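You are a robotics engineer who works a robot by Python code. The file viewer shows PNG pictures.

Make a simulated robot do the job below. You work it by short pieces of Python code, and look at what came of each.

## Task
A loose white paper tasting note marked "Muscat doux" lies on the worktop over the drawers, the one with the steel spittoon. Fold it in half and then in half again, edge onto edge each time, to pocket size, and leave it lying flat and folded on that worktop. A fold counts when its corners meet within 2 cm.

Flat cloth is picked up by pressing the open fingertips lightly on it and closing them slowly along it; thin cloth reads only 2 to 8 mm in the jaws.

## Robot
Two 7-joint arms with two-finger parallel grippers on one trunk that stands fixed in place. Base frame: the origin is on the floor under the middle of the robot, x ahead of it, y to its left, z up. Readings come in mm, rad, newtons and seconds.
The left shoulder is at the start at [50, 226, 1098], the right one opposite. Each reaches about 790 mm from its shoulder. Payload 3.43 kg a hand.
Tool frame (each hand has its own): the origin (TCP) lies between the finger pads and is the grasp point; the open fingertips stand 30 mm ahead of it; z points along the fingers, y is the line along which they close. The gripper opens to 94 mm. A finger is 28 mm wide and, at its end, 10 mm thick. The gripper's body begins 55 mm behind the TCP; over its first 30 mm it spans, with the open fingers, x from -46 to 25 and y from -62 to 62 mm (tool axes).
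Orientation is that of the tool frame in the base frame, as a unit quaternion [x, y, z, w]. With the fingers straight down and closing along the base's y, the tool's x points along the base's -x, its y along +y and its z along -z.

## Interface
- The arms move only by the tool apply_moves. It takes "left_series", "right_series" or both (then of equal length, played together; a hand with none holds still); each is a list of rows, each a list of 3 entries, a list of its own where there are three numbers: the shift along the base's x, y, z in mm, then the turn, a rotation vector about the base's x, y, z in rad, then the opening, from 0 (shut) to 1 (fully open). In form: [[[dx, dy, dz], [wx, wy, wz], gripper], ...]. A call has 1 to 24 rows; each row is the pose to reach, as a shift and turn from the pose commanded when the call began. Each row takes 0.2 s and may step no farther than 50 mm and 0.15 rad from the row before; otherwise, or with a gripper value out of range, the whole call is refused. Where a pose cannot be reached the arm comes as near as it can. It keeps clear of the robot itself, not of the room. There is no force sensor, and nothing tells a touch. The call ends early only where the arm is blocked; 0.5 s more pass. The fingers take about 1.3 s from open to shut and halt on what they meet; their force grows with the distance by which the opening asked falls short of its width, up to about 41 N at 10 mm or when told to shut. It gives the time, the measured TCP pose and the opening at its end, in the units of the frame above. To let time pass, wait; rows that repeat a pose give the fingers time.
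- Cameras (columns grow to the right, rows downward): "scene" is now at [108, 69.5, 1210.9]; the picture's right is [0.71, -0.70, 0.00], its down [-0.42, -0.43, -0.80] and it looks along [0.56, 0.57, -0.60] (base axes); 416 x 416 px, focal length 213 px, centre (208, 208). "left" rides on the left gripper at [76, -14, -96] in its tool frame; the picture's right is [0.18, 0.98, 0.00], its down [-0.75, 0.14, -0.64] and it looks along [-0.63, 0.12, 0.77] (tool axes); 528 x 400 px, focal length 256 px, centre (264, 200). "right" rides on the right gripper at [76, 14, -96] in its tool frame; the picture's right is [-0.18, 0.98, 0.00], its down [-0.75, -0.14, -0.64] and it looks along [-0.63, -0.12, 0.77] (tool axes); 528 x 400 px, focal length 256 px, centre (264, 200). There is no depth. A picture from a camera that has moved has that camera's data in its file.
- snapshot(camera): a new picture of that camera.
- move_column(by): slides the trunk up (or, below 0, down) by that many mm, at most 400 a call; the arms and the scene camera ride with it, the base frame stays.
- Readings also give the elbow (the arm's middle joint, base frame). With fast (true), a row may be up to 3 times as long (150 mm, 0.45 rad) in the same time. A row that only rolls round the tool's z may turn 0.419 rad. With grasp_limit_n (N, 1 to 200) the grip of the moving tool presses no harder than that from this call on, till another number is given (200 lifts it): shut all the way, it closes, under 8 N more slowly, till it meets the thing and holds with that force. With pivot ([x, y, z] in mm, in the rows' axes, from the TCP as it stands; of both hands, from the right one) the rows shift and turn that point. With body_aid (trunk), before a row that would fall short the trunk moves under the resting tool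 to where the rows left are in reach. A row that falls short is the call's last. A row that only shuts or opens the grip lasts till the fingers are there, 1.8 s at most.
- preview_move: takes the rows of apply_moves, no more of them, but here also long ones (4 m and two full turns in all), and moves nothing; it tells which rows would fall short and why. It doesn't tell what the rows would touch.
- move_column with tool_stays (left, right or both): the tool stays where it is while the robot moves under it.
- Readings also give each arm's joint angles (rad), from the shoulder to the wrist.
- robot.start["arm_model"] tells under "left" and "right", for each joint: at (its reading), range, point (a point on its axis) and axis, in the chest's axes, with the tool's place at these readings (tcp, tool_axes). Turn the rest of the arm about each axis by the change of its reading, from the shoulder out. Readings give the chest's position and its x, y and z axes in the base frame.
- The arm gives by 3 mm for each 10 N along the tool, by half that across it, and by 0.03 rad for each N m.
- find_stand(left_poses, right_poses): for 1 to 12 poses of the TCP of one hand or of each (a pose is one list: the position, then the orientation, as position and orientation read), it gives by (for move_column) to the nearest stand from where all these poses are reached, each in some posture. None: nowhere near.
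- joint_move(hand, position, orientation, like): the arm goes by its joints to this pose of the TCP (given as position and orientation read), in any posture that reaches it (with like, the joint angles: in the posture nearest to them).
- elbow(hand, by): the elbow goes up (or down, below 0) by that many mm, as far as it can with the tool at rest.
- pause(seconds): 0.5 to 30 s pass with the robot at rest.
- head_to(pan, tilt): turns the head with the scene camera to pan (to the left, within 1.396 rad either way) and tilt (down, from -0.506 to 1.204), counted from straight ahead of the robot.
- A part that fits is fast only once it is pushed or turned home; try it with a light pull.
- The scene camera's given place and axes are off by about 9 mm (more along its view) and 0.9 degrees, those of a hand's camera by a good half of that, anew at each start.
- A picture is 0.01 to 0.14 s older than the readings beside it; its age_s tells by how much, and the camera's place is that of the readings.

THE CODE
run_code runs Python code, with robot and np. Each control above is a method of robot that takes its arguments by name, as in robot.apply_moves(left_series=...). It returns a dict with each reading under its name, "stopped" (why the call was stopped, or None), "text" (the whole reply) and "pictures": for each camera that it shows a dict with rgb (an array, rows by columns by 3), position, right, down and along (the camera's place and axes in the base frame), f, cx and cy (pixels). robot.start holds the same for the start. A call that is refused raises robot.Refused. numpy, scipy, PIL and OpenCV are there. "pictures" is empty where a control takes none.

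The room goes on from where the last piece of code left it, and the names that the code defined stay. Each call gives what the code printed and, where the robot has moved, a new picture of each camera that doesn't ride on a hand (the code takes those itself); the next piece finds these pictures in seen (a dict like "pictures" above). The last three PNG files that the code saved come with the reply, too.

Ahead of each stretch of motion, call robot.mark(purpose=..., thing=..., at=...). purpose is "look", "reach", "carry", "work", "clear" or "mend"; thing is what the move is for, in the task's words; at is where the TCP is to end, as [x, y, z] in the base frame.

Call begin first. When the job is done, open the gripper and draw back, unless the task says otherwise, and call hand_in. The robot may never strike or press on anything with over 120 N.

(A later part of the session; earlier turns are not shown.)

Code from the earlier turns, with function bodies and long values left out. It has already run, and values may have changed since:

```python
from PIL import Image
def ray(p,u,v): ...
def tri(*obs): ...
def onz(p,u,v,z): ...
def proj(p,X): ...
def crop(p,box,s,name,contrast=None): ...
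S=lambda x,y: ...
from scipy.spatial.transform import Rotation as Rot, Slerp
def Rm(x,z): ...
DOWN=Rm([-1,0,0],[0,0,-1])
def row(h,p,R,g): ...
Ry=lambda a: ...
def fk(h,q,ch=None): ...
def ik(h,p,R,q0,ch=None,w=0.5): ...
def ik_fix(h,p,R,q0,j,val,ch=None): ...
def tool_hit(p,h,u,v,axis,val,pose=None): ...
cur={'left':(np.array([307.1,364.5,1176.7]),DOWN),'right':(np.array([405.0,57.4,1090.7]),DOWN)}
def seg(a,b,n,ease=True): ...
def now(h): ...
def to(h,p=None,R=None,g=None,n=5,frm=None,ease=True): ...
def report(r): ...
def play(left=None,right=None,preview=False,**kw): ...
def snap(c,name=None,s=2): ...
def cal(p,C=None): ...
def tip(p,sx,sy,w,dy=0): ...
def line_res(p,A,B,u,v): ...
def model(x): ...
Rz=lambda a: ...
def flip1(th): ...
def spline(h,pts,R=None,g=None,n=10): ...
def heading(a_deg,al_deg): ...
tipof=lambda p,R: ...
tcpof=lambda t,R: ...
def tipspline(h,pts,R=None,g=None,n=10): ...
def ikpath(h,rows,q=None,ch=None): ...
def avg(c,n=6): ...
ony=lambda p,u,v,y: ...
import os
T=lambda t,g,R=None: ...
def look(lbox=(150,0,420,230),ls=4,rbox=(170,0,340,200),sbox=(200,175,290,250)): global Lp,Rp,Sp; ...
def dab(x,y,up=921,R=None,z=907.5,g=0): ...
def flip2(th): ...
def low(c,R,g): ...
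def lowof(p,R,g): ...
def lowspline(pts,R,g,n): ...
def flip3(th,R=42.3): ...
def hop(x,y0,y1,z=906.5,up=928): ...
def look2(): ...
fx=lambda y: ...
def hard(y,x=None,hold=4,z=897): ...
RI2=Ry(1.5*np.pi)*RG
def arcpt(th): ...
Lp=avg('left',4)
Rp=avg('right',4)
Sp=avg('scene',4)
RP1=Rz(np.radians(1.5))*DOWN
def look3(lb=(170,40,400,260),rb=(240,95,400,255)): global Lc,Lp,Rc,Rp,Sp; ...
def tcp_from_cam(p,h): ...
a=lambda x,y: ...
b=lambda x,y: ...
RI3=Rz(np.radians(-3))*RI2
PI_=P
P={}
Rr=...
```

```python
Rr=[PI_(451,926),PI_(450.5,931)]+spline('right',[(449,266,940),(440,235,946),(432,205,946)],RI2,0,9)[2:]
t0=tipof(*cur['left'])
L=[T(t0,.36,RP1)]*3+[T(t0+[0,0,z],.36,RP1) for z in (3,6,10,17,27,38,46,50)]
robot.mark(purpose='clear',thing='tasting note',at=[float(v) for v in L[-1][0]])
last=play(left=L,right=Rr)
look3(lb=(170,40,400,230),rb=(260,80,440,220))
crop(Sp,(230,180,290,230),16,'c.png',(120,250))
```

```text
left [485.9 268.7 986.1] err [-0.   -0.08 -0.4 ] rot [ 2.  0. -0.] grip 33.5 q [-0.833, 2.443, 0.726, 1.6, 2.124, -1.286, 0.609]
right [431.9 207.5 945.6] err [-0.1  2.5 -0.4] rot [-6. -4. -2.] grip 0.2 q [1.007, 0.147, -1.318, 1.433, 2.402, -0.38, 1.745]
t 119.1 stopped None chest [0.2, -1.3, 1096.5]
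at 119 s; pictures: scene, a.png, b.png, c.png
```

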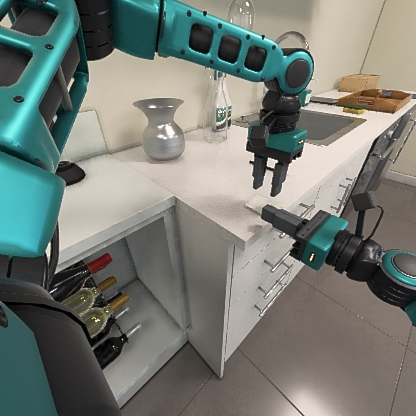

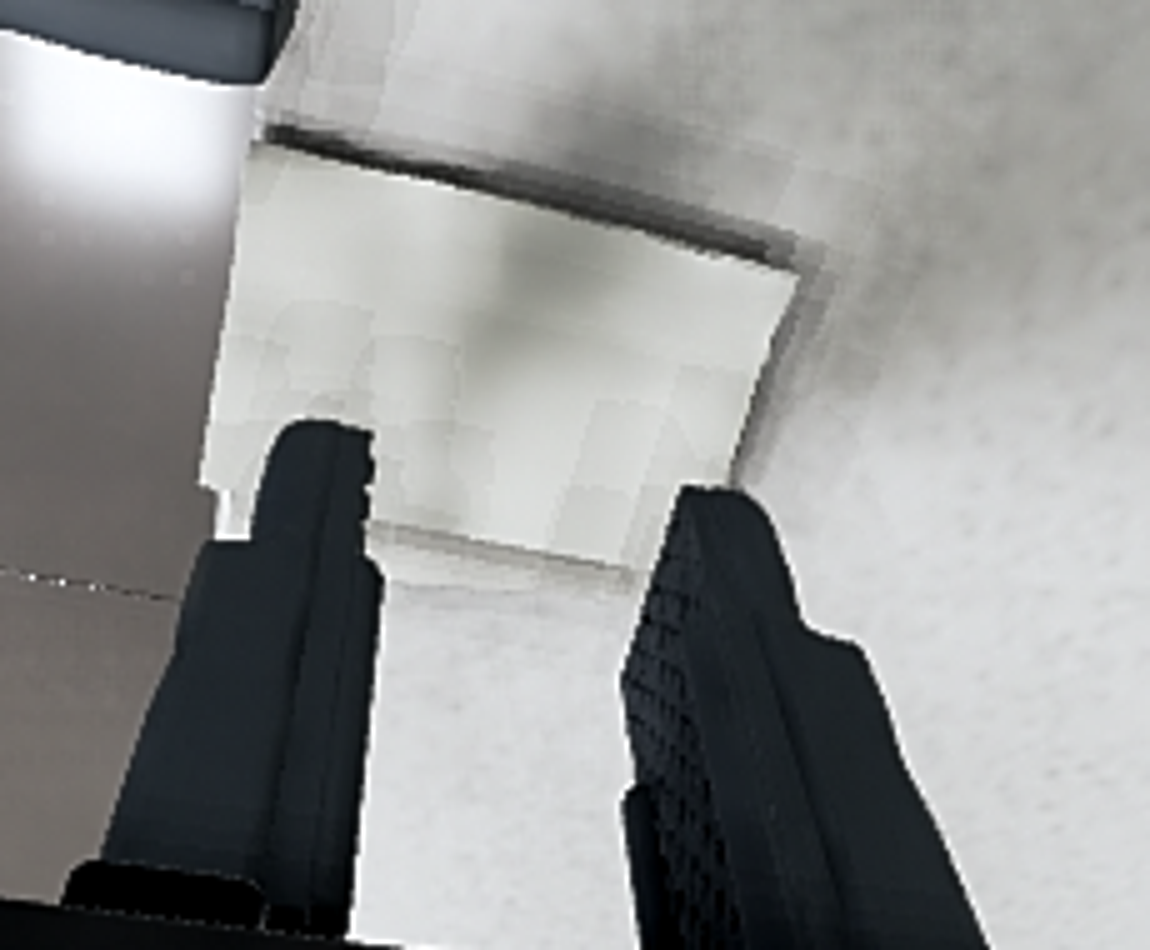

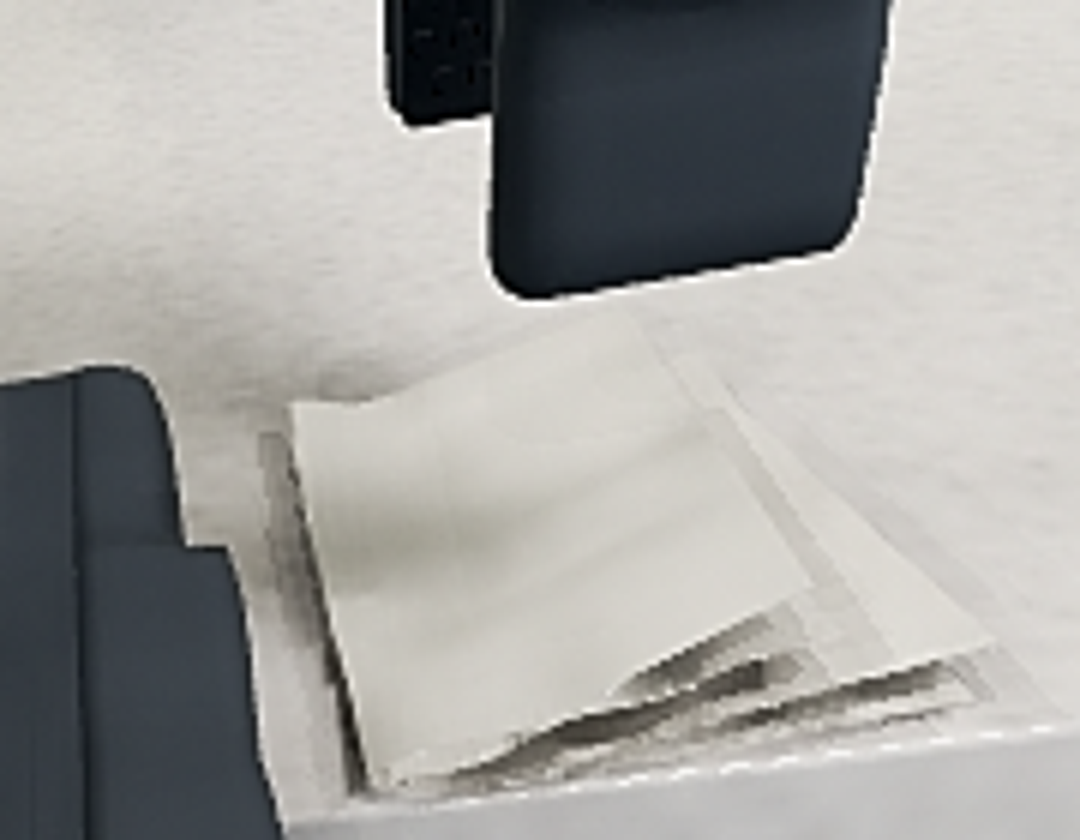

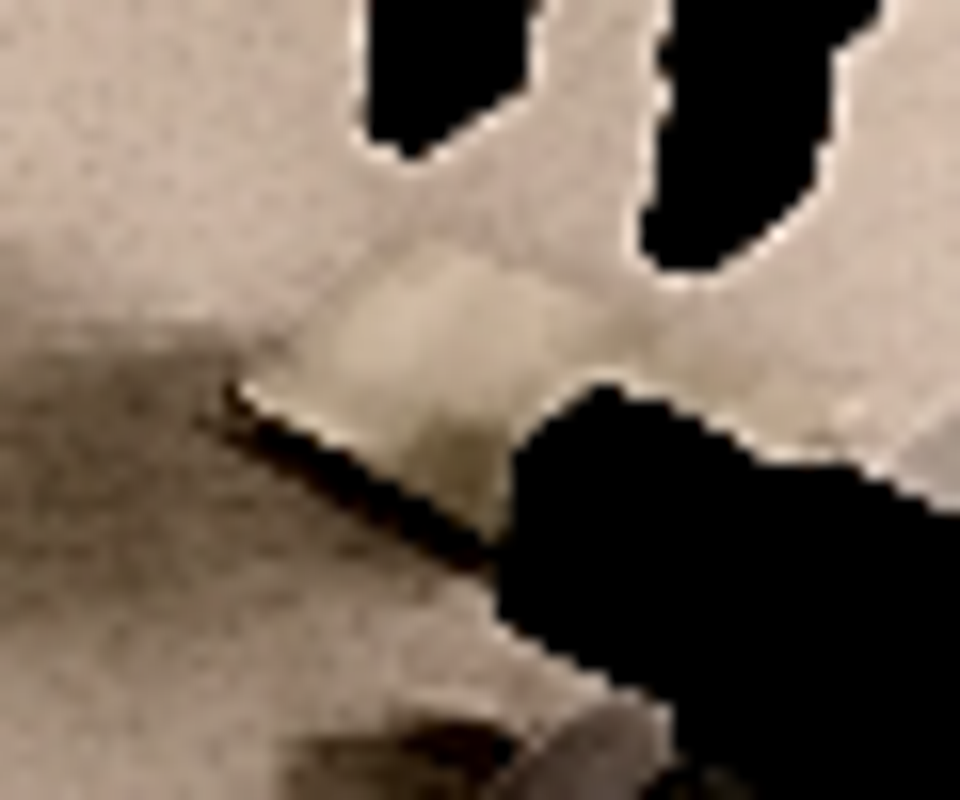

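```python
Lp=avg('left',12);Rp=avg('right',12);Sp=avg('scene',12);Lc,Rc,Sc=cal(Lp),cal(Rp),cal(Sp)
for f in('left.png','right.png','scene.png'): os.remove(f)
a=lambda x,y:(170+x/5,40+y/5); b=lambda x,y:(260+x/6,80+y/6); c=lambda x,y:(230+x/16,180+y/16)
print('top front',tri((Lc,*a(201,484)),(Rc,*b(813,585))))
print('spine far',tri((Lc,*a(800,276)),(Rc,*b(290,404)),(Sc,*c(240,388))))
print('spine front',tri((Lc,*a(250,142)),(Rc,*b(375,783))))
print('top far',tri((Rc,*b(622,312)),(Sc,*c(445,240))),[ony(Rc,*b(622,312),Y).round(1) for Y in(300,303,306)])
print('inner bottom front',[ony(Rc,*b(993,640),Y).round(1) for Y in(228,230,232)])
print('outer bottom front',onz(Rc,*b(975,705),911))
crop(Rp,(330,120,445,215),10,'b.png',(175,245))
crop(Lp,(200,110,340,180),8,'a.png',(160,235))
```

```text
top front (array([497.63, 228.84, 929.77]), [1.1, 1.1])
spine far (array([459.51, 303.85, 914.27]), [1.4, 1.2, 0.6])
spine front (array([458.41, 229.67, 911.57]), [1.0, 1.0])
top far (array([502.98, 299.7 , 922.38]), [0.0, 0.0]) [array([503.1, 300. , 922.2]), array([504. , 303. , 920.6]), array([505., 306., 919.])]
inner bottom front [array([515.4, 228. , 921.7]), array([516.7, 230. , 920. ]), array([518. , 232. , 918.2])]
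outer bottom front [517.45 231.06 911.  ]
at 119 s; pictures: b.png, a.png
```

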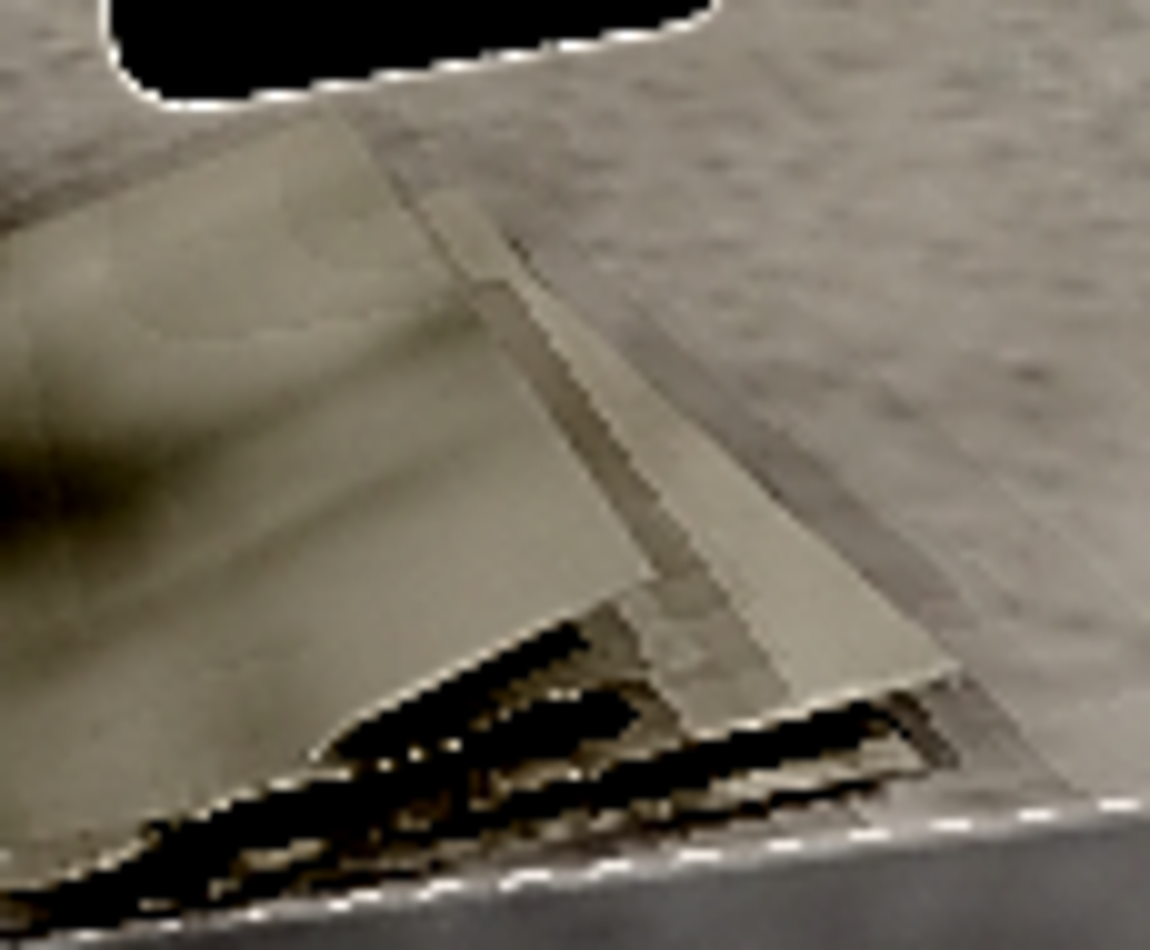

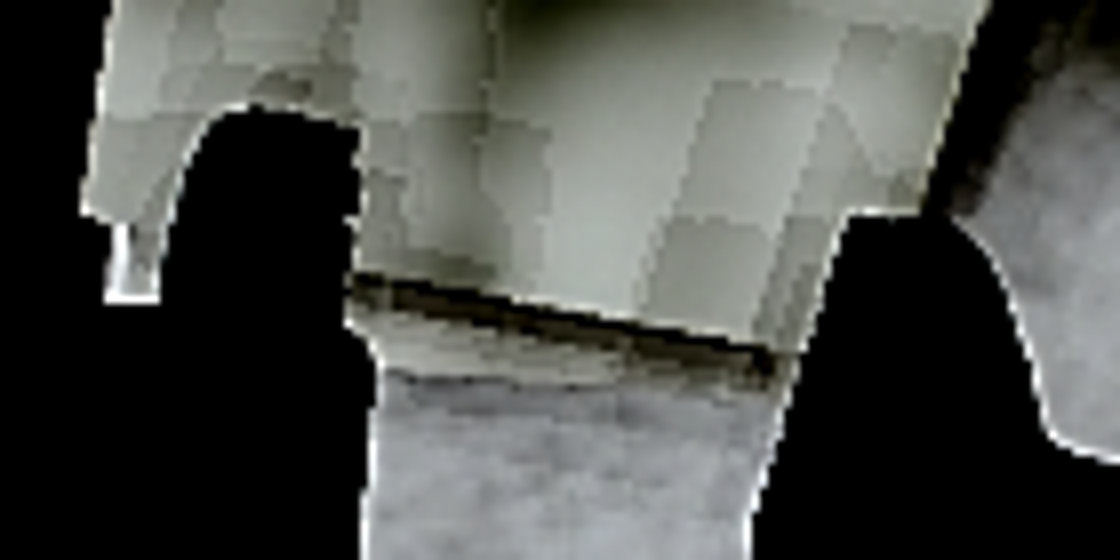

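```python
crop(Rp,(315,160,435,220),10,'b.png',(70,245))
crop(Rp,(300,125,380,165),14,'a.png',(150,245))
for x,y in [(375,783),(420,772),(470,760),(500,748),(520,735),(560,718),(610,692),(700,642),(813,585)]: print(ony(Rc,*b(x,y),229.5).round(1))
print('far edge')
for x,y in [(290,404),(330,403),(370,402),(410,390),(480,366),(550,340),(622,312)]: print(ony(Rc,*b(x,y),302).round(1))
```

```text
[459.4 229.5 912.1]
[463.8 229.5 912.8]
[468.7 229.5 913.6]
[471.6 229.5 914.7]
[473.5 229.5 916.1]
[477.3 229.5 917.6]
[481.8 229.5 920.1]
[489.6 229.5 924.8]
[499.  229.5 929.7]
far edge
[460.5 302.  915.2]
[465.8 302.  914.4]
[471.2 302.  913.6]
[476.5 302.  914.5]
[485.7 302.  916.5]
[494.7 302.  918.7]
[503.7 302.  921.1]
at 119 s; pictures: b.png, a.png
```

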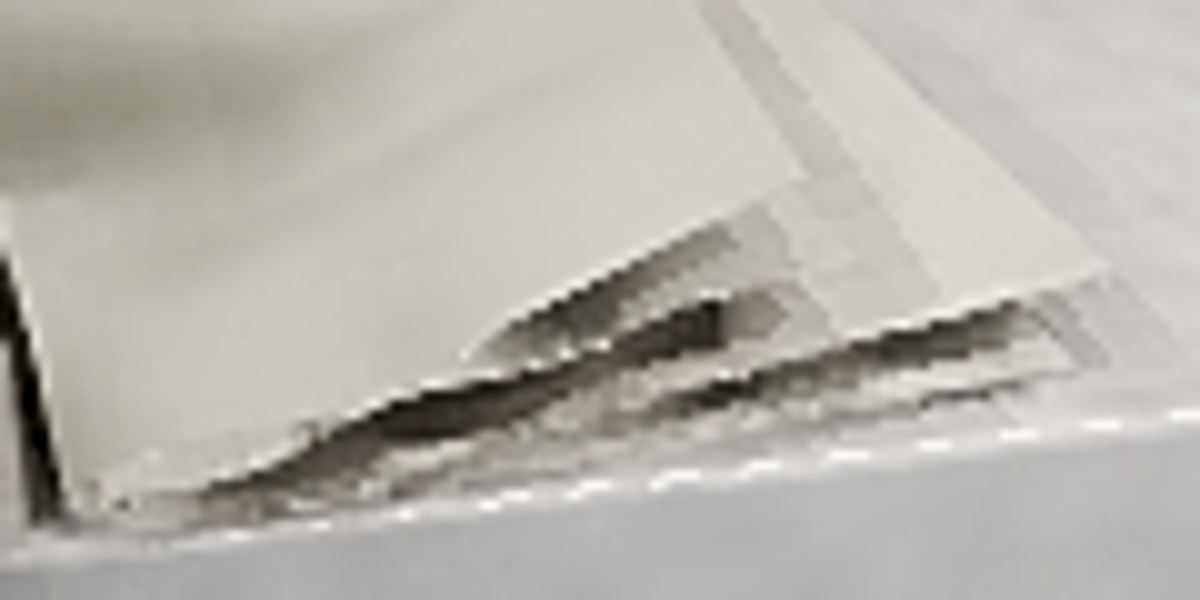

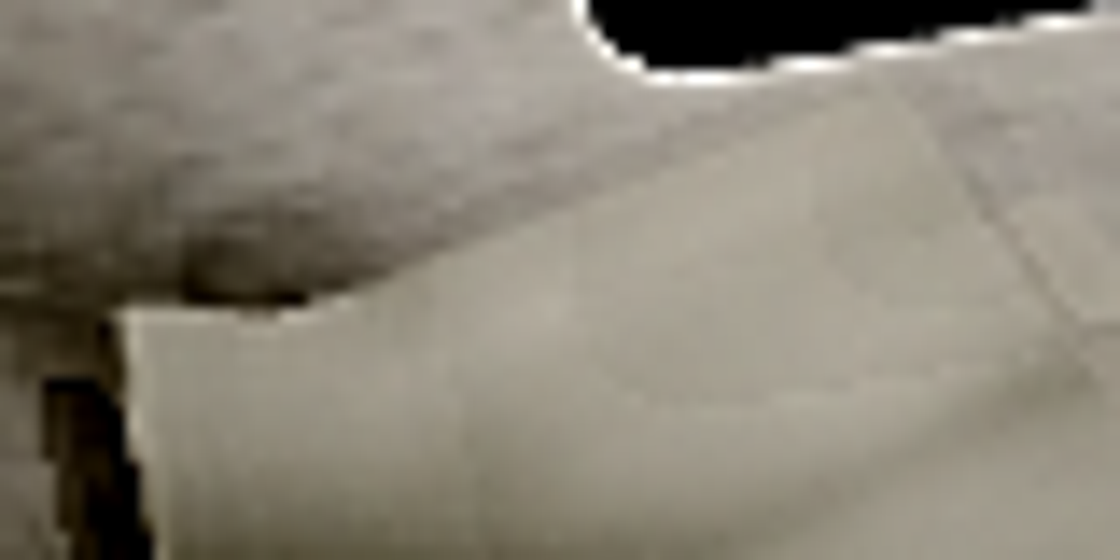

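```python
Rq=avg('right',30);os.remove('right.png')
crop(Rq,(315,185,385,220),16,'b.png',(120,240))
crop(Rq,(350,122,405,160),18,'a.png',(195,235))
for x,y in [(470,190),(505,235)]:
    print([onz(Rc,330+x/10,120+y/10,z).round(1) for z in(911,913,915)])
for x,y in[(385,580),(500,592),(630,600)]: print(onz(Lc,*a(x,y),911).round(1),onz(Lc,*a(x,y),915).round(1))
for x,y in[(250,142),(400,176),(600,225),(800,276)]: print(onz(Lc,*a(x,y),912).round(1),onz(Lc,*a(x,y),915).round(1))
```

```text
[array([516.1, 305.9, 911. ]), array([514.7, 302.4, 913. ]), array([513.4, 298.9, 915. ])]
[array([516.2, 298.1, 911. ]), array([514.9, 294.8, 913. ]), array([513.5, 291.5, 915. ])]
[517.1 256.9 911. ] [514.7 256.6 915. ]
[515.6 275.4 911. ] [513.2 274.7 915. ]
[512.8 296.4 911. ] [510.6 295.3 915. ]
[457.2 229.6 912. ] [456.5 229.9 915. ]
[457.3 248.9 912. ] [456.5 248.9 915. ]
[457.9 275.8 912. ] [457.1 275.4 915. ]
[458.7 304.2 912. ] [457.9 303.3 915. ]
at 119 s; pictures: b.png, a.png
```

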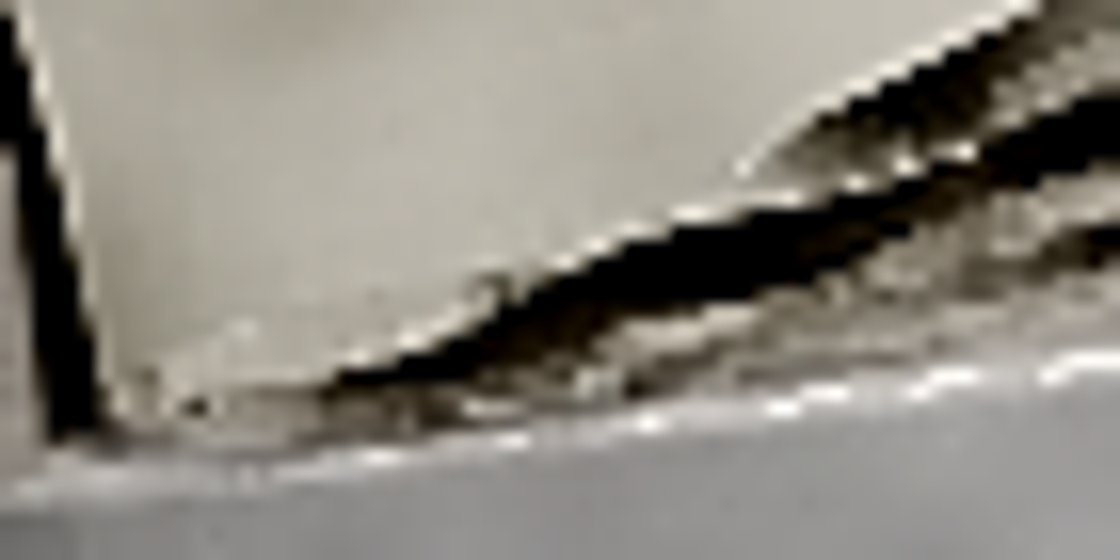

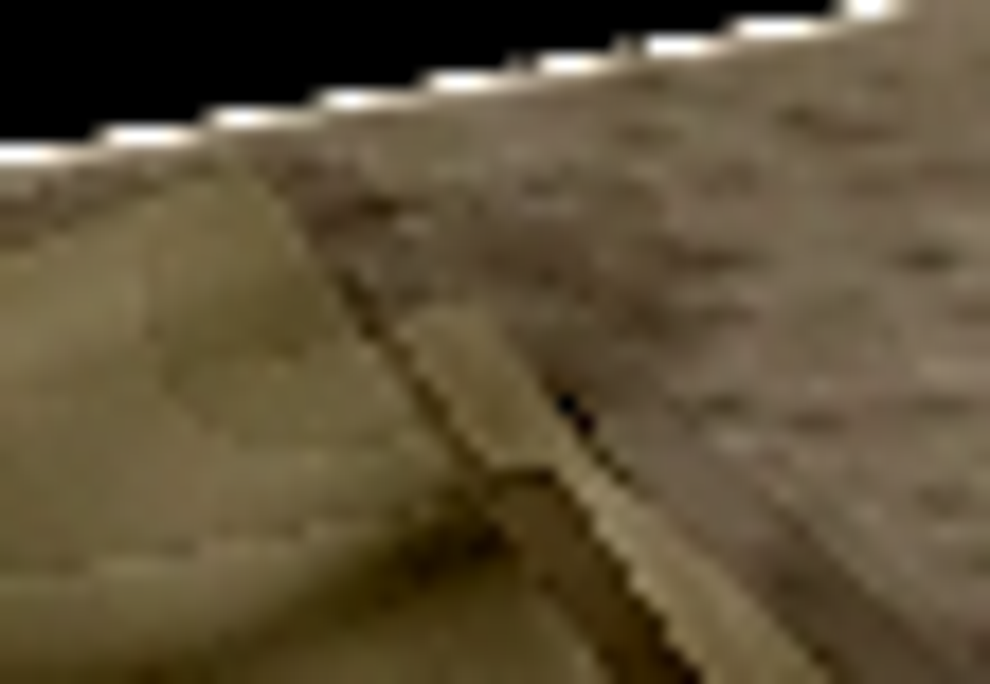

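```python
from scipy.optimize import minimize
class Chain:
    def __init__(s,N,ty):
        s.N=N;s.l=106/N;s.ty=np.radians(ty);s.t0=np.zeros(N-1);s.phi=np.full(N,np.pi);s.sub=3
    def xy(s,phi):
        d=s.l*np.stack([np.cos(phi),np.sin(phi)],-1);X=np.cumsum(d,-2)
        return np.concatenate([np.zeros(X.shape[:-2]+(1,2)),X],-2)
    def dense(s,X):
        w=np.arange(s.sub)/s.sub;D=X[...,:-1,None,:]*(1-w)[:,None]+X[...,1:,None,:]*w[:,None]
        return np.concatenate([D.reshape(X.shape[:-2]+(-1,2)),X[...,-1:,:]],-2)
    def at(s,X,u):
        i=min(int(u/s.l),s.N-1);w=u/s.l-i;return X[...,i,:]*(1-w)+X[...,i+1,:]*w
    def E(s,phi,ext):
        e=np.abs(phi[...,:-1]-phi[...,1:]-s.t0);W=np.where(e<s.ty,e*e/2,s.ty*e-s.ty**2/2+0.01*(e-s.ty)**2).sum(-1)
        X=s.xy(phi);W=W+3*(np.minimum(X[...,1],0)**2).sum(-1)+2e-4*X[...,1].sum(-1)*s.l/5
        k=s.k;x0,x1=X[...,:k,0],X[...,1:k+1,0];z0,z1=X[...,:k,1],X[...,1:k+1,1]
        T_=X[...,k+1:,:];w=(T_[...,:,None,0]-x0[...,None,:])/(x1-x0-1e-9)[...,None,:]
        ins=(w>=0)&(w<1)&((x1-x0)[...,None,:]<-1);pen=np.maximum(z0[...,None,:]+w*(z1-z0)[...,None,:]-T_[...,:,None,1],0)*ins
        return W+1.0*(pen**2).sum((-1,-2))+ext(s,X)
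    def step(s,ext):
        s.k=int(np.argmin(s.xy(s.phi)[:,0]));h=1e-6;I=np.eye(s.N)*h
        def f(p):
            v=s.E(np.vstack([p,p+I,p-I]),ext);return v[0],(v[1:s.N+1]-v[s.N+1:])/(2*h)
        s.phi=minimize(f,s.phi,jac=True,method='BFGS',options=dict(maxiter=250,gtol=1e-4)).x
        e=s.phi[:-1]-s.phi[1:]-s.t0;s.t0+=np.sign(e)*np.maximum(np.abs(e)-s.ty,0);return s.xy(s.phi)
def boxpen(D,c,ang,hw,r=2.5):
    q=D-np.array(c);ca,sa=np.cos(ang),np.sin(ang);x=q[...,0]*ca-q[...,1]*sa;z=q[...,0]*sa+q[...,1]*ca
    dx=np.abs(x)-(hw-r);dz=r-z;d=np.hypot(np.maximum(dx,0),np.maximum(dz,0))+np.minimum(np.maximum(dx,dz),0)-r
    return 1.5*(np.minimum(d,0)**2).sum(-1)
def finger(xh,tilt,uh,iron=None):
    a_=np.radians(tilt);c=(xh-12*np.cos(a_)-2.5*np.sin(a_),2.5+12*np.sin(a_)-2.5*np.cos(a_))
    def ext(s,X):
        W=0;D=s.dense(X)
        if xh is not None and uh is not None: p_=s.at(X,uh);W=1.0*((p_[...,0]-xh)**2+p_[...,1]**2)+boxpen(D,c,a_,14.5)
        if iron is not None: W=W+boxpen(D,(iron[0],iron[1]),0,13)
        return W+3*X[...,1,1]**2
    return ext
def run(N,ty,tilt,fw,back=6,uhe=4,verbose=False):
    s=Chain(N,ty);kB=int(round(60/s.l));s.t0[kB-1]=np.pi-s.ty;s.t0[kB-2]=np.radians(ty-9)
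    uc=kB+10.8/s.l;i=int(uc);w=uc-i;s.t0[i-1]=-np.radians(21)*(1-w);s.t0[i]=-np.radians(21)*w
    s.phi[kB:]=0.02;uh=106-uhe;x0=-kB*s.l+(uh-kB*s.l);tr=[]
    X=s.step(lambda s,X:0*X[...,0,0]);tr.append(X)
    s.phi[:kB]=np.pi;s.phi[kB:]=0.01;s.phi[kB]=.1
    for d in np.linspace(0,fw,int(fw)+1): X=s.step(finger(x0-d,min(tilt,8+d*tilt/8),uh))
    tr.append(X);xe=-back-uhe
    for x in np.linspace(x0-fw,xe,22): X=s.step(finger(x,min(tilt,(xe-x)*1.5),uh))
    tr.append(X);xi=xe-26.5-14
    for z in np.linspace(X[:,1].max(),0.3,8): X=s.step(finger(xe,0,uh if z>3 else None,(xi,z)))
    tr.append(X);X=s.step(lambda s,X:0*X[...,0,0]);tr.append(X)
    return tr,np.degrees(s.t0).round(0)
def draw(trs,name):
    im=Image.new('RGB',(5*260,len(trs)*95),'white');from PIL import ImageDraw;d=ImageDraw.Draw(im)
    for j,(lab,tr) in enumerate(trs):
        d.text((2,j*95+2),lab,fill='black')
        for i,X in enumerate(tr):
            pts=[(i*260+250+3.2*x,j*95+88-3.2*z) for x,z in X];d.line(pts,fill='blue')
            for p_ in pts: d.ellipse([p_[0]-1,p_[1]-1,p_[0]+1,p_[1]+1],fill='red')
    im.save(name)
import time;t=time.time();trs=[]
for N,ty in((12,33),(15,33),(20,33),(24,33)):
    for tilt,fw in((15,12),(20,18)):
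        tr,t0_=run(N,ty,tilt,fw);X=tr[-1];print(N,tilt,fw,'end',(X[-1]-X[0]).round(1),'H',X[:,1].max().round(1),t0_[N//2-3:],round(time.time()-t));trs.append((f'{N} {tilt} {fw}',tr))
draw(trs,'a.png')
```

```text
12 15 12 end [-1.3  5.4] H 5.4 [  0.   0. 145.  38. -15.  -5.   0.   0.] 1
12 20 18 end [-1.8  8.5] H 8.5 [  0.   0. 145.  38. -14. -13.   0.   0.] 3
15 15 12 end [-7.9 -0. ] H 7.0 [  0.   0.  24. 147. -19.  39.  -1.   0.   0.   0.] 4
15 20 18 end [-8. -0.] H 7.1 [  0.   0.  24. 147. -22.  39.   0.   0.   0.   0.] 5
20 15 12 end [-2.7 -0. ] H 5.9 [  0.   6. 142.  43. -50.  53.  -1.   0.   0.   0.   0.   0.] 8
20 20 18 end [-2.9 -0. ] H 5.9 [  0.   0. 142.  43. -51.  57.  -7.   0.   0.   0.   0.   0.] 12
24 15 12 end [-2.9 -0. ] H 4.7 [  0.   0. 143.  24.  39. -64.  63. -14.   0.   0.   0.   0.   0.   0.] 17
24 20 18 end [-10.    0.1] H 4.6 [  0.   0.  36. 141.  43.   0.  43. -11.   0.   0.   0.   0.   0.   0.] 21
at 119 s; pictures: a.png
```

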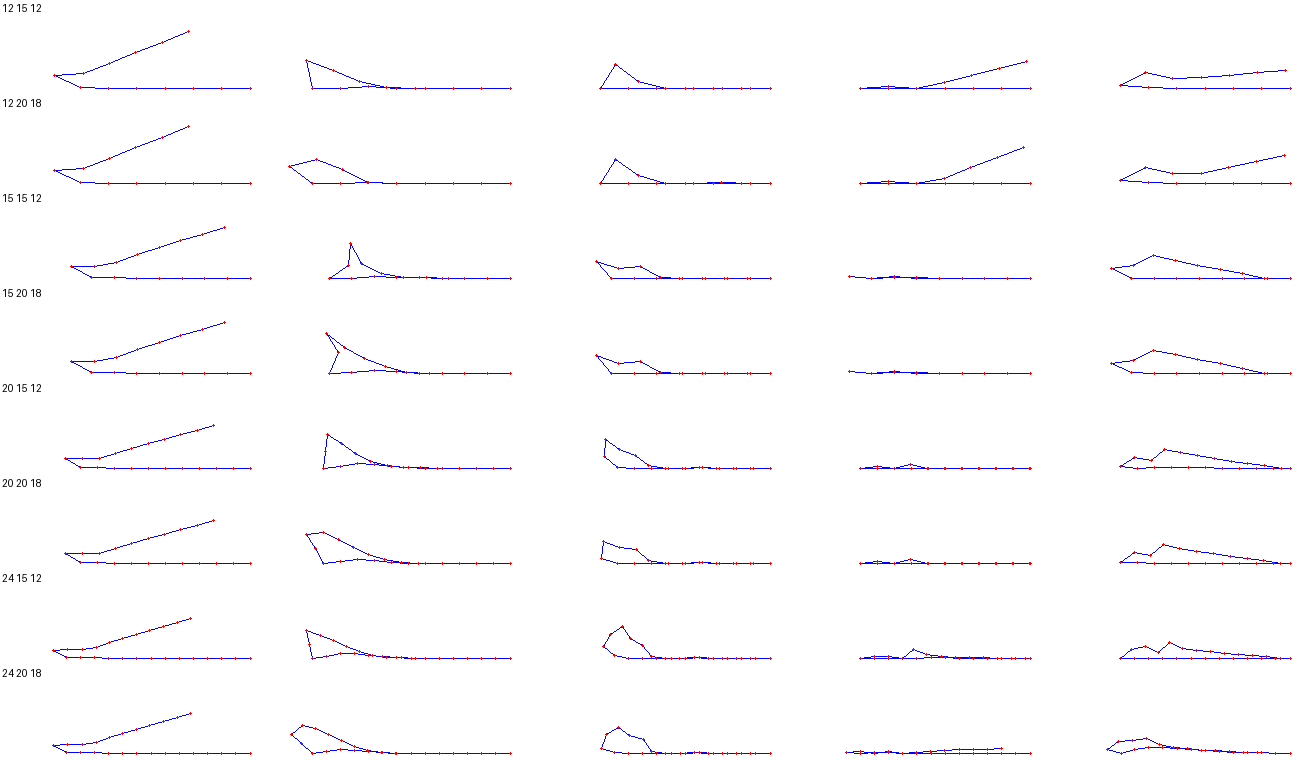

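```python
trs=[];t=time.time()
for N,ty in((12,33),(15,33),(16,33),(20,33),(24,33),(24,21)):
    for tilt,fw in((12,0),(12,8),(15,13),(15,18)):
        tr,t0_=run(N,ty,tilt,fw,back=1,uhe=5);X=tr[-1];print(N,ty,tilt,fw,'end',(X[-1]-X[0]).round(1),'H',X[:,1].max().round(1),t0_[N//2-3:])
        if fw==13: trs.append((f'{N} {tilt} {fw}',tr))
draw(trs,'a.png');print(time.time()-t)
```

```text
12 33 12 0 end [-0.3  1.5] H 5.2 [  0.  34. 144.  38. -37.  -5.   0.   0.]
12 33 12 8 end [-1.2  5.9] H 5.9 [  0.  34. 144.  38. -61.  27. -17.   0.]
12 33 15 13 end [-2.2 -0. ] H 5.4 [  0.   0. 145.  37.  16.  -5.   0.   0.]
12 33 15 18 end [-2.2 -0. ] H 5.4 [  0.   0. 145.  36.  16.  -5.   0.   0.]
15 33 12 0 end [6.  5.9] H 5.9 [  0.  12. 144.  39. -30. -11.   0.   0.   0.   0.]
15 33 12 8 end [ 2.9 -0. ] H 7.4 [  0.   0. 144.  40. -58.  70. -20.   0.   0.   0.]
15 33 15 13 end [ 2. -0.] H 8.2 [  0.   0. 144.  40. -59.  82. -26.   0.   0.   0.]
15 33 15 18 end [-2.4 26.7] H 26.7 [  0.   0. 144.  39. -29. -29.   0.   0.   0.   0.]
16 33 12 0 end [-0.   4.8] H 4.8 [   0.  144.   24.  147. -145.  -13.    0.    0.    0.    0.]
16 33 12 8 end [-1.2  0. ] H 5.2 [  0.  36. 144.  36.  36. -25.   0.   0.   0.   0.]
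16 33 15 13 end [-1.6  0.1] H 5.4 [  0.  26. 144.  36.  36. -11.   0.   0.   0.   0.]
16 33 15 18 end [-3.1  0.2] H 7.0 [  0.   0. 144.  36.  35.   5.   0.   0.   0.   0.]
20 33 12 0 end [-0.2 -0. ] H 3.9 [  0.  36. 142.  41.   0. -20.  -1.   0.   0.   0.   0.   0.]
20 33 12 8 end [-1.4  0.1] H 5.7 [  0.  35. 142.  42.   0.  41.  -5.   0.   0.   0.   0.   0.]
20 33 15 13 end [-1.4  0.1] H 5.4 [  0.  35. 142.  42.   0.  41.  -9.   0.   0.   0.   0.   0.]
20 33 15 18 end [-1.3  0. ] H 4.4 [  0.  35. 142.  42.   0.  41. -22.   0.   0.   0.   0.   0.]
24 33 12 0 end [-1.   9.5] H 9.5 [   0.  143.    0.   24.  142. -143.  -12.   -9.    0.    0.    0.    0.    0.    0.]
24 33 12 8 end [-1.4  0. ] H 4.9 [   0.  142.   38.   24.  142. -149.   45.  -19.    0.    0.    0.    0.    0.    0.]
24 33 15 13 end [-1.1 -0. ] H 3.5 [  0.  43. 142.  24.  39. -46.  47. -27.   0.   0.   0.   0.   0.   0.]
24 33 15 18 end [-2.7  0.1] H 5.5 [  0.  21. 142.  24.  37.   0.  45. -22.   0.   0.   0.   0.   0.   0.]
24 21 12 0 end [-0.5  3.4] H 3.4 [   0.  155.   19.   12.  155. -155.  -12.   -9.    0.    0.    0.    0.    0.    0.]
24 21 12 8 end [-0.8  2.5] H 3.1 [   0.  154.   26.   12.  155. -160.   29.  -30.    0.    0.    0.    0.    0.    0.]
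24 21 15 13 end [-2.5 12.3] H 12.3 [ 16.  26. 155.  12.  25.   0. -46. -22.  23.   0.   0.   0.   0.   0.]
24 21 15 18 end [-1.8 10.9] H 10.9 [ 21.  26. 155.  12.  25.   0. -47. -22.  23.   0.   0.   0.   0.   0.]
48.29926252365112
at 119 s; pictures: a.png
```

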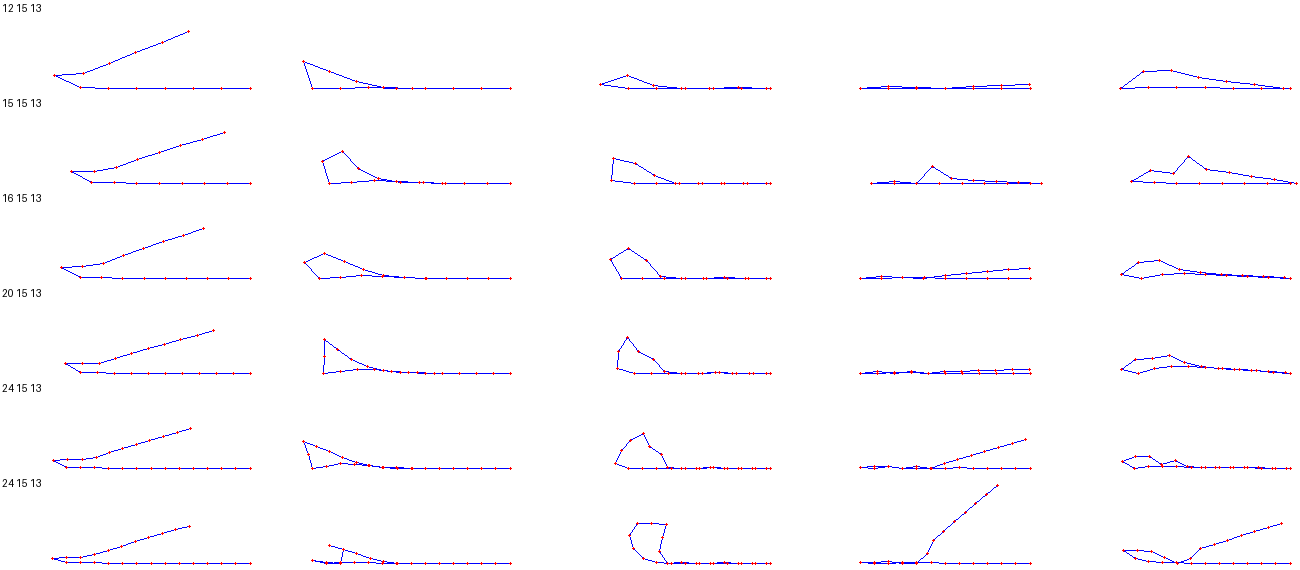

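```python
def H(xh,tilt,z=909.3,y=267.5,g=.36):
    a_=np.radians(tilt);R_=Ry(a_)*DOWN
    tip=np.array([xh-12.1*np.cos(a_)-2.5*np.sin(a_),y,z+2.5+12.1*np.sin(a_)-2.5*np.cos(a_)])
    return T(tip,g,R_)
RI4=Rz(np.radians(2))*RI2
Rr=spline('right',[(450,193,947),(490,190,947),(520,205,946),(524,245,944),(522.5,269,940),(522,271,930),(522,271,922.8)],RI4,0,14)
Rr+=[Rr[-1]]
L=[now('left')]*7+to('left',*H(495,11,936)[:2],.36,n=6)+[H(495,11,934),H(495.5,11,928),H(496.5,11.5,922),H(497.5,12,916),H(498,12,912),H(498,12,910),H(498,12,909.3),H(498,12,909.3)]
print(len(L),len(Rr));print([tuple(np.round(p)) for p,_,_ in Rr])
play(left=L,right=Rr,preview=True)
play(left=[H(486,16),H(511,0),H(511,0)],right=[(np.array([522,271,922.8]),RI4,0),(np.array([531,271,922.8]),RI2,0)],preview=True)
```

```text
21 15
[(np.float64(438.0), np.float64(200.0), np.float64(946.0)), (np.float64(446.0), np.float64(194.0), np.float64(947.0)), (np.float64(457.0), np.float64(192.0), np.float64(947.0)), (np.float64(470.0), np.float64(191.0), np.float64(947.0)), (np.float64(485.0), np.float64(190.0), np.float64(947.0)), (np.float64(501.0), np.float64(192.0), np.float64(947.0)), (np.float64(517.0), np.float64(201.0), np.float64(946.0)), (np.float64(522.0), np.float64(212.0), np.float64(946.0)), (np.float64(523.0), np.float64(229.0), np.float64(945.0)), (np.float64(524.0), np.float64(245.0), np.float64(944.0)), (np.float64(523.0), np.float64(260.0), np.float64(943.0)), (np.float64(522.0), np.float64(269.0), np.float64(940.0)), (np.float64(522.0), np.float64(271.0), np.float64(930.0)), (np.float64(522.0), np.float64(271.0), np.float64(923.0)), (np.float64(522.0), np.float64(271.0), np.float64(923.0))]
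every row is in reach
every row is in reach
at 119 s; pictures: scene
```

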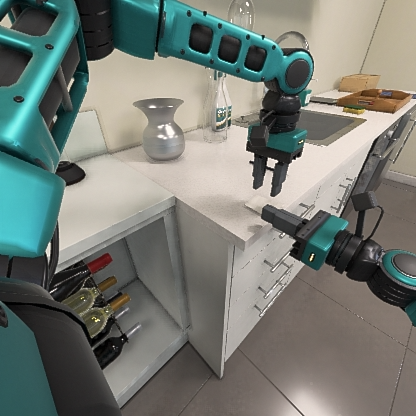

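```python
crop(Rp,(264,150,528,330),4,'a.png',(0,255));crop(Sp,(260,205,340,285),12,'b.png',(0,255))
for X in [(520,220,850),(520,220,876),(600,220,850)]: print(X,(proj(Rc,X)-[264,150])*4,(proj(Sc,X)-[260,205])*12)
```

```text
(520, 220, 850) [602.73 492.92] [304.57 294.19]
(520, 220, 876) [635.43 399.23] [331.09 196.56]
(600, 220, 850) [1107.84  445.58] [488.9  120.41]
at 119 s; pictures: a.png, b.png
```

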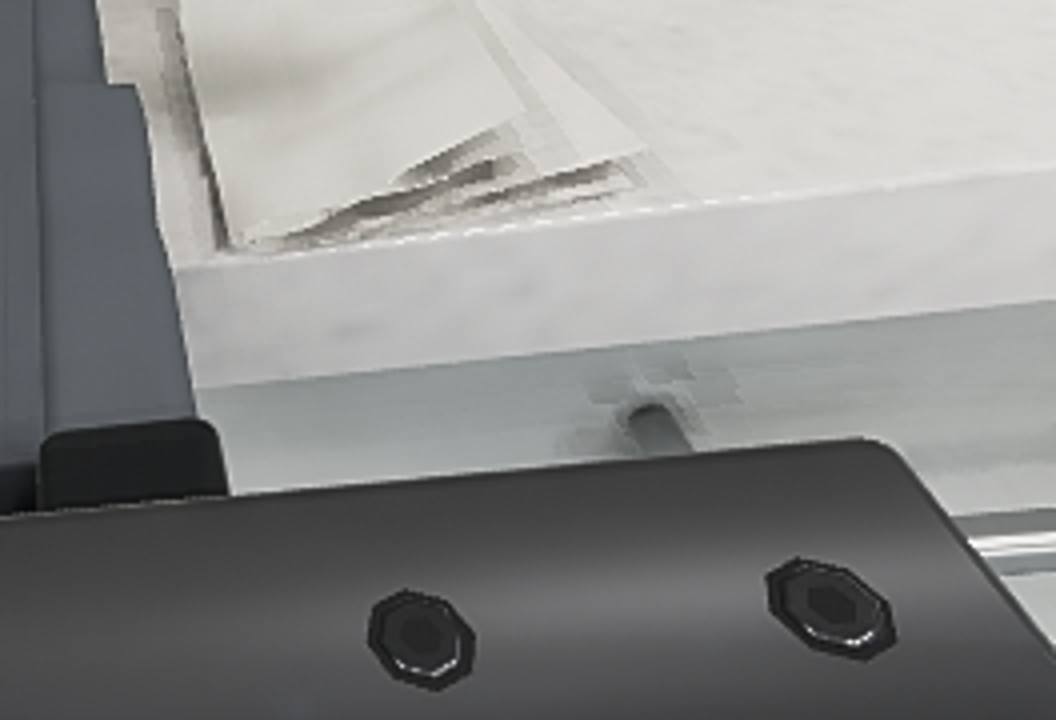

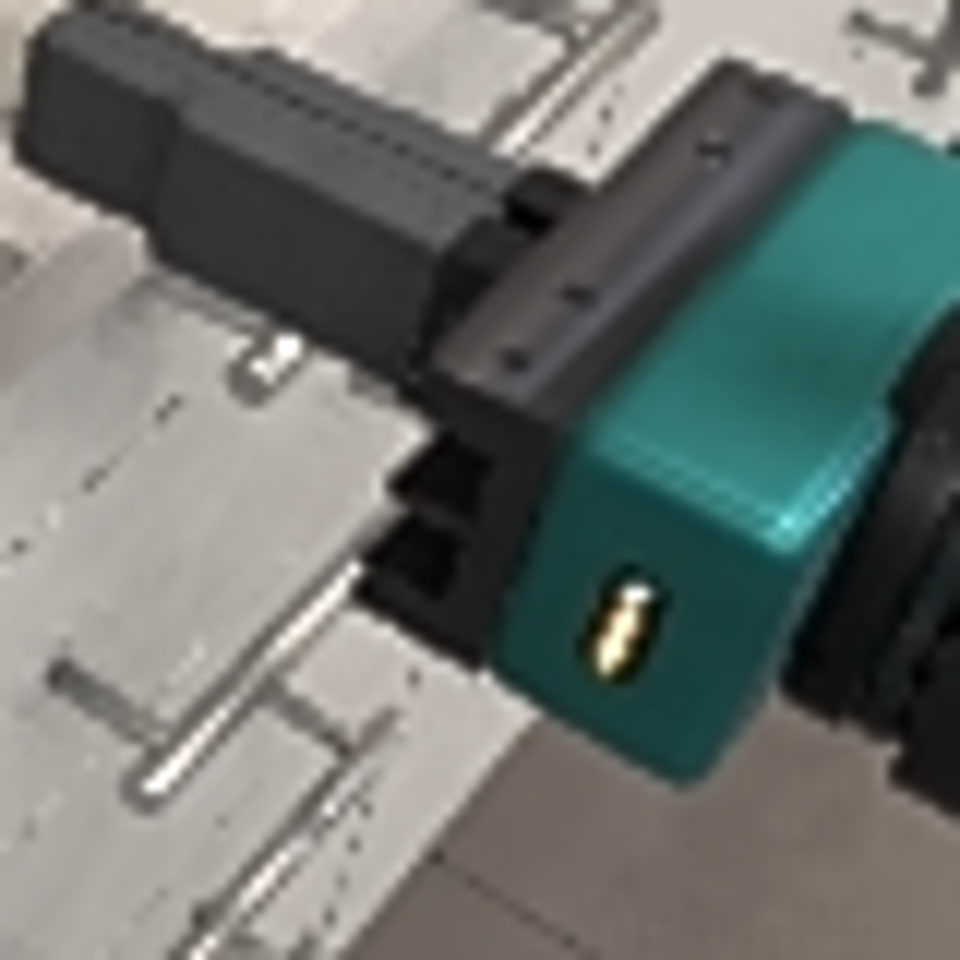

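```python
o1,d1=ray(Rc,264+1020/4,150+545/4);o2,d2=ray(Sc,260+560/12,205+90/12)
tt=np.linalg.solve(np.c_[d1[1:],-d2[1:]],(o2-o1)[1:]);hb=o1+tt[0]*d1;print(hb,o2+tt[1]*d2)
if hb[2]<855:
    robot.mark(purpose='reach',thing='tasting note (pin the bottom half, close the top half)',at=[522,271,925])
    last=play(left=L,right=Rr)
    look3(lb=(170,60,400,260),rb=(130,110,310,290))
    crop(Sp,(230,170,300,230),15,'c.png',(30,250))
```

```text
[636.7  244.94 771.67] [732.83 244.94 771.67]
left [492.8 265.7 943.5] err [ 0.92 -1.8   2.29] rot [-2.  3. -4.] grip 33.5 q [-1.026, 2.546, 0.745, 1.379, 2.239, -1.41, 0.464]
right [521.1 272.1 925.3] err [-0.9  1.1  2.5] rot [ 2. -2.  1.] grip 0.2 q [1.119, -0.393, -1.031, 0.363, 2.471, -0.915, 1.361]
t 123.4 stopped None chest [-1.1, -0.8, 1096.7]
at 123 s; pictures: scene, a.png, b.png, c.png
```

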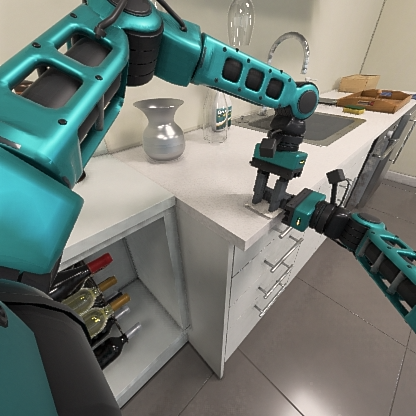

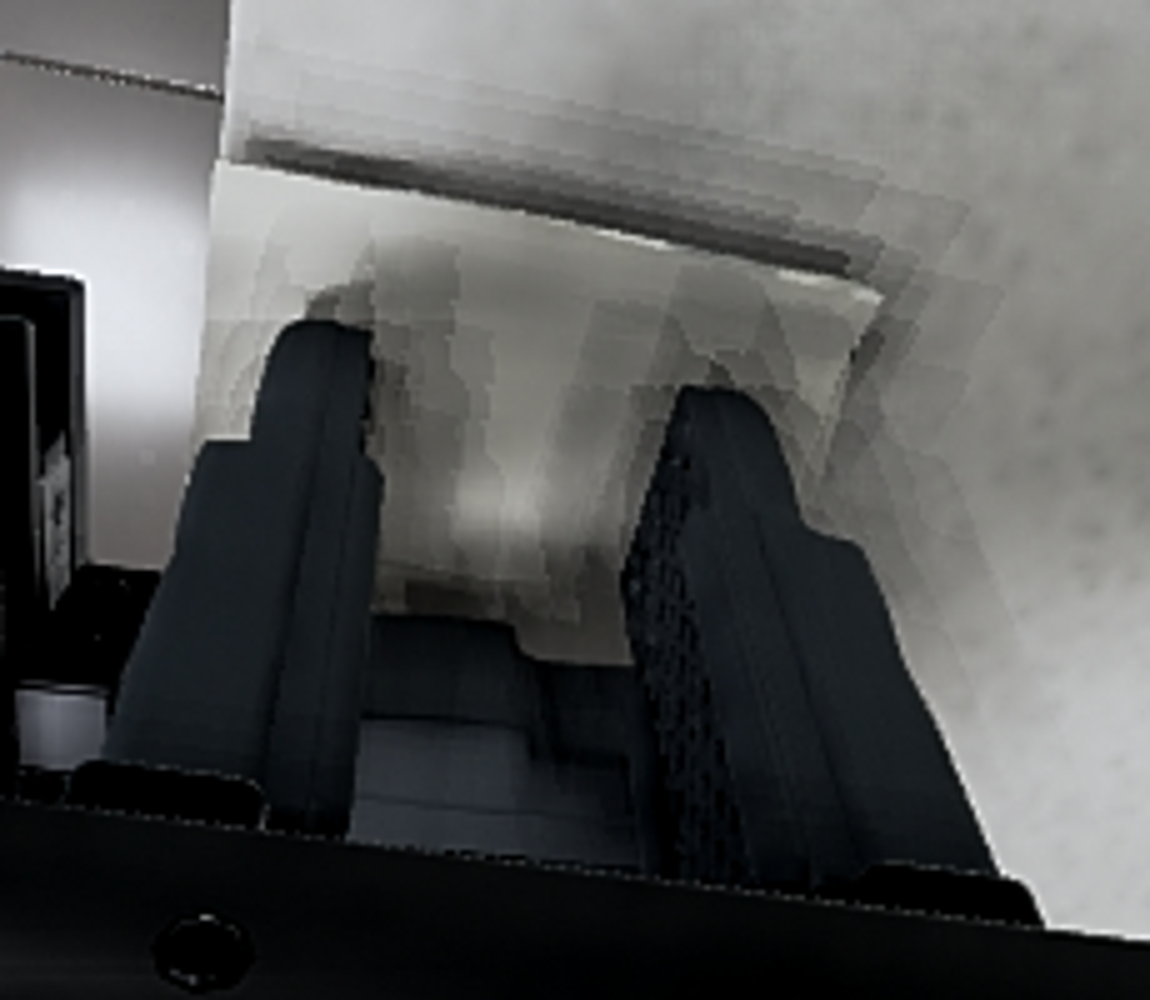

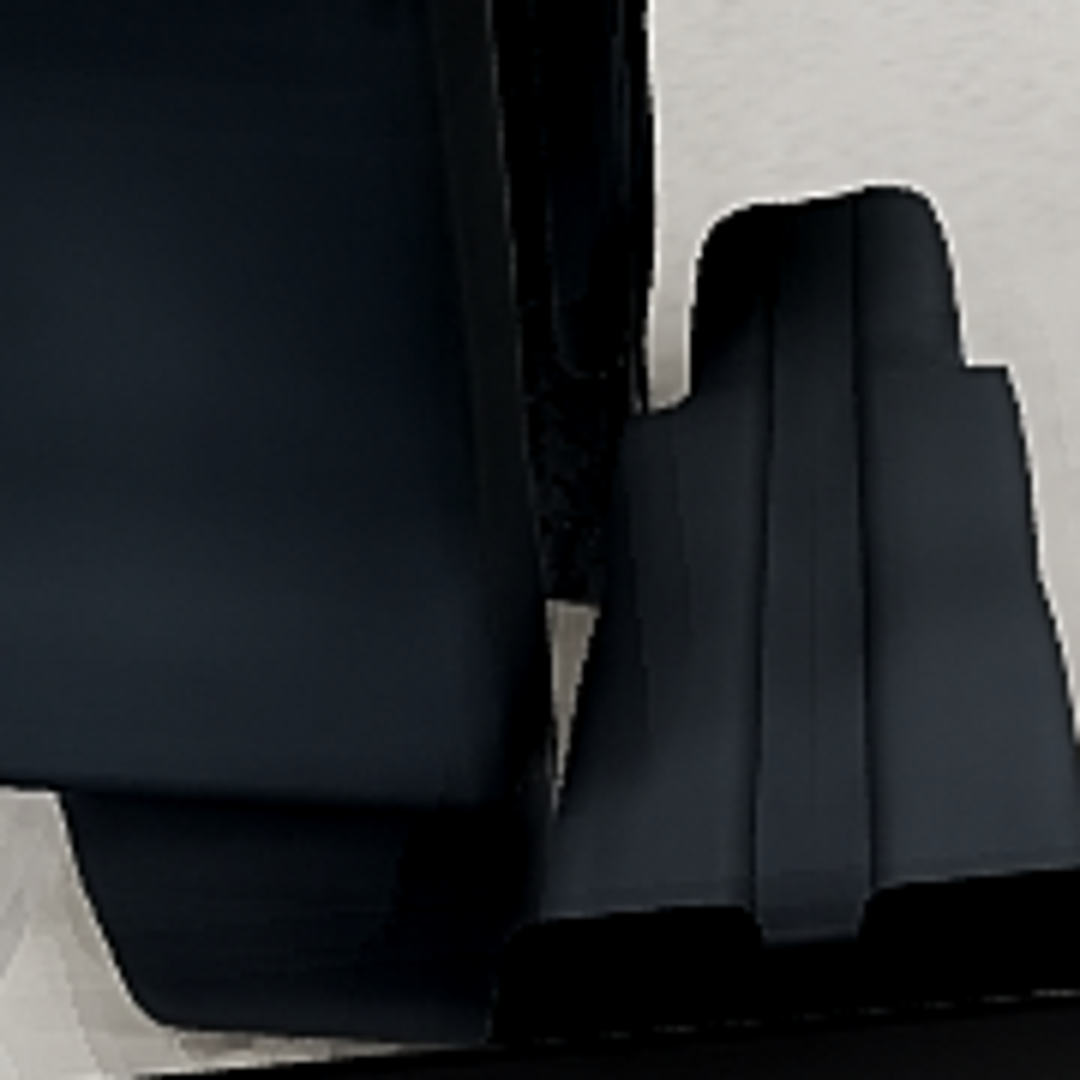

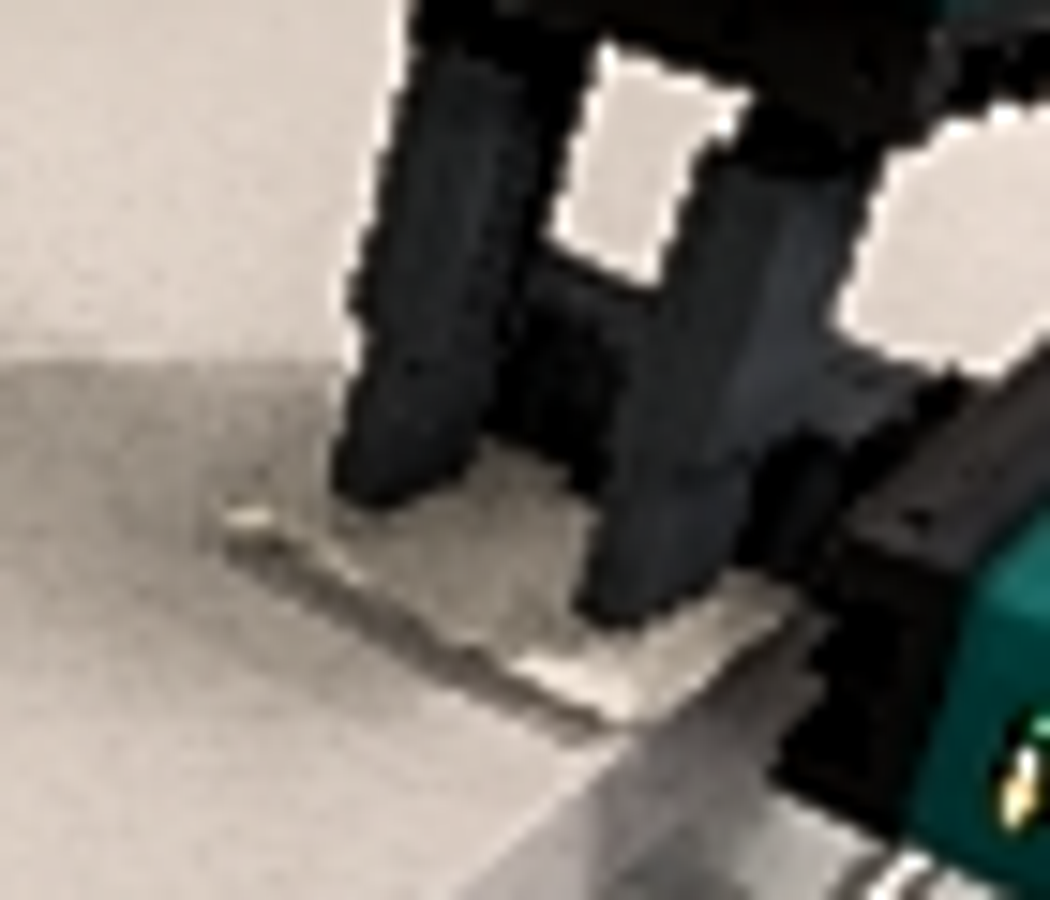

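```python
a=lambda x,y:(170+x/5,60+y/5)
for nm,p_,z in (('spineF',(218,162),912),('spineM',(540,216),913),('spineB',(882,298),914),('top',(430,568),911.5),('top2',(540,585),911.5),('iron',(440,618),911.5)): print(nm,onz(Lc,*a(*p_),z).round(1))
print('heel',(np.array(last['left_position'])+Rot.from_quat(last['left_orientation']).apply([-12.1,0,27.5])).round(1))
crop(Lp,(235,140,305,200),14,'a.png',(60,190))
```

```text
spineF [458.9 230.2 912. ]
spineM [458.4 265.5 913. ]
spineB [460.5 305.8 914. ]
top [502.  260.2 911.5]
top2 [502.2 274.5 911.5]
iron [508.7 262.6 911.5]
heel [498.8 265.6 914.1]
at 123 s; pictures: a.png
```

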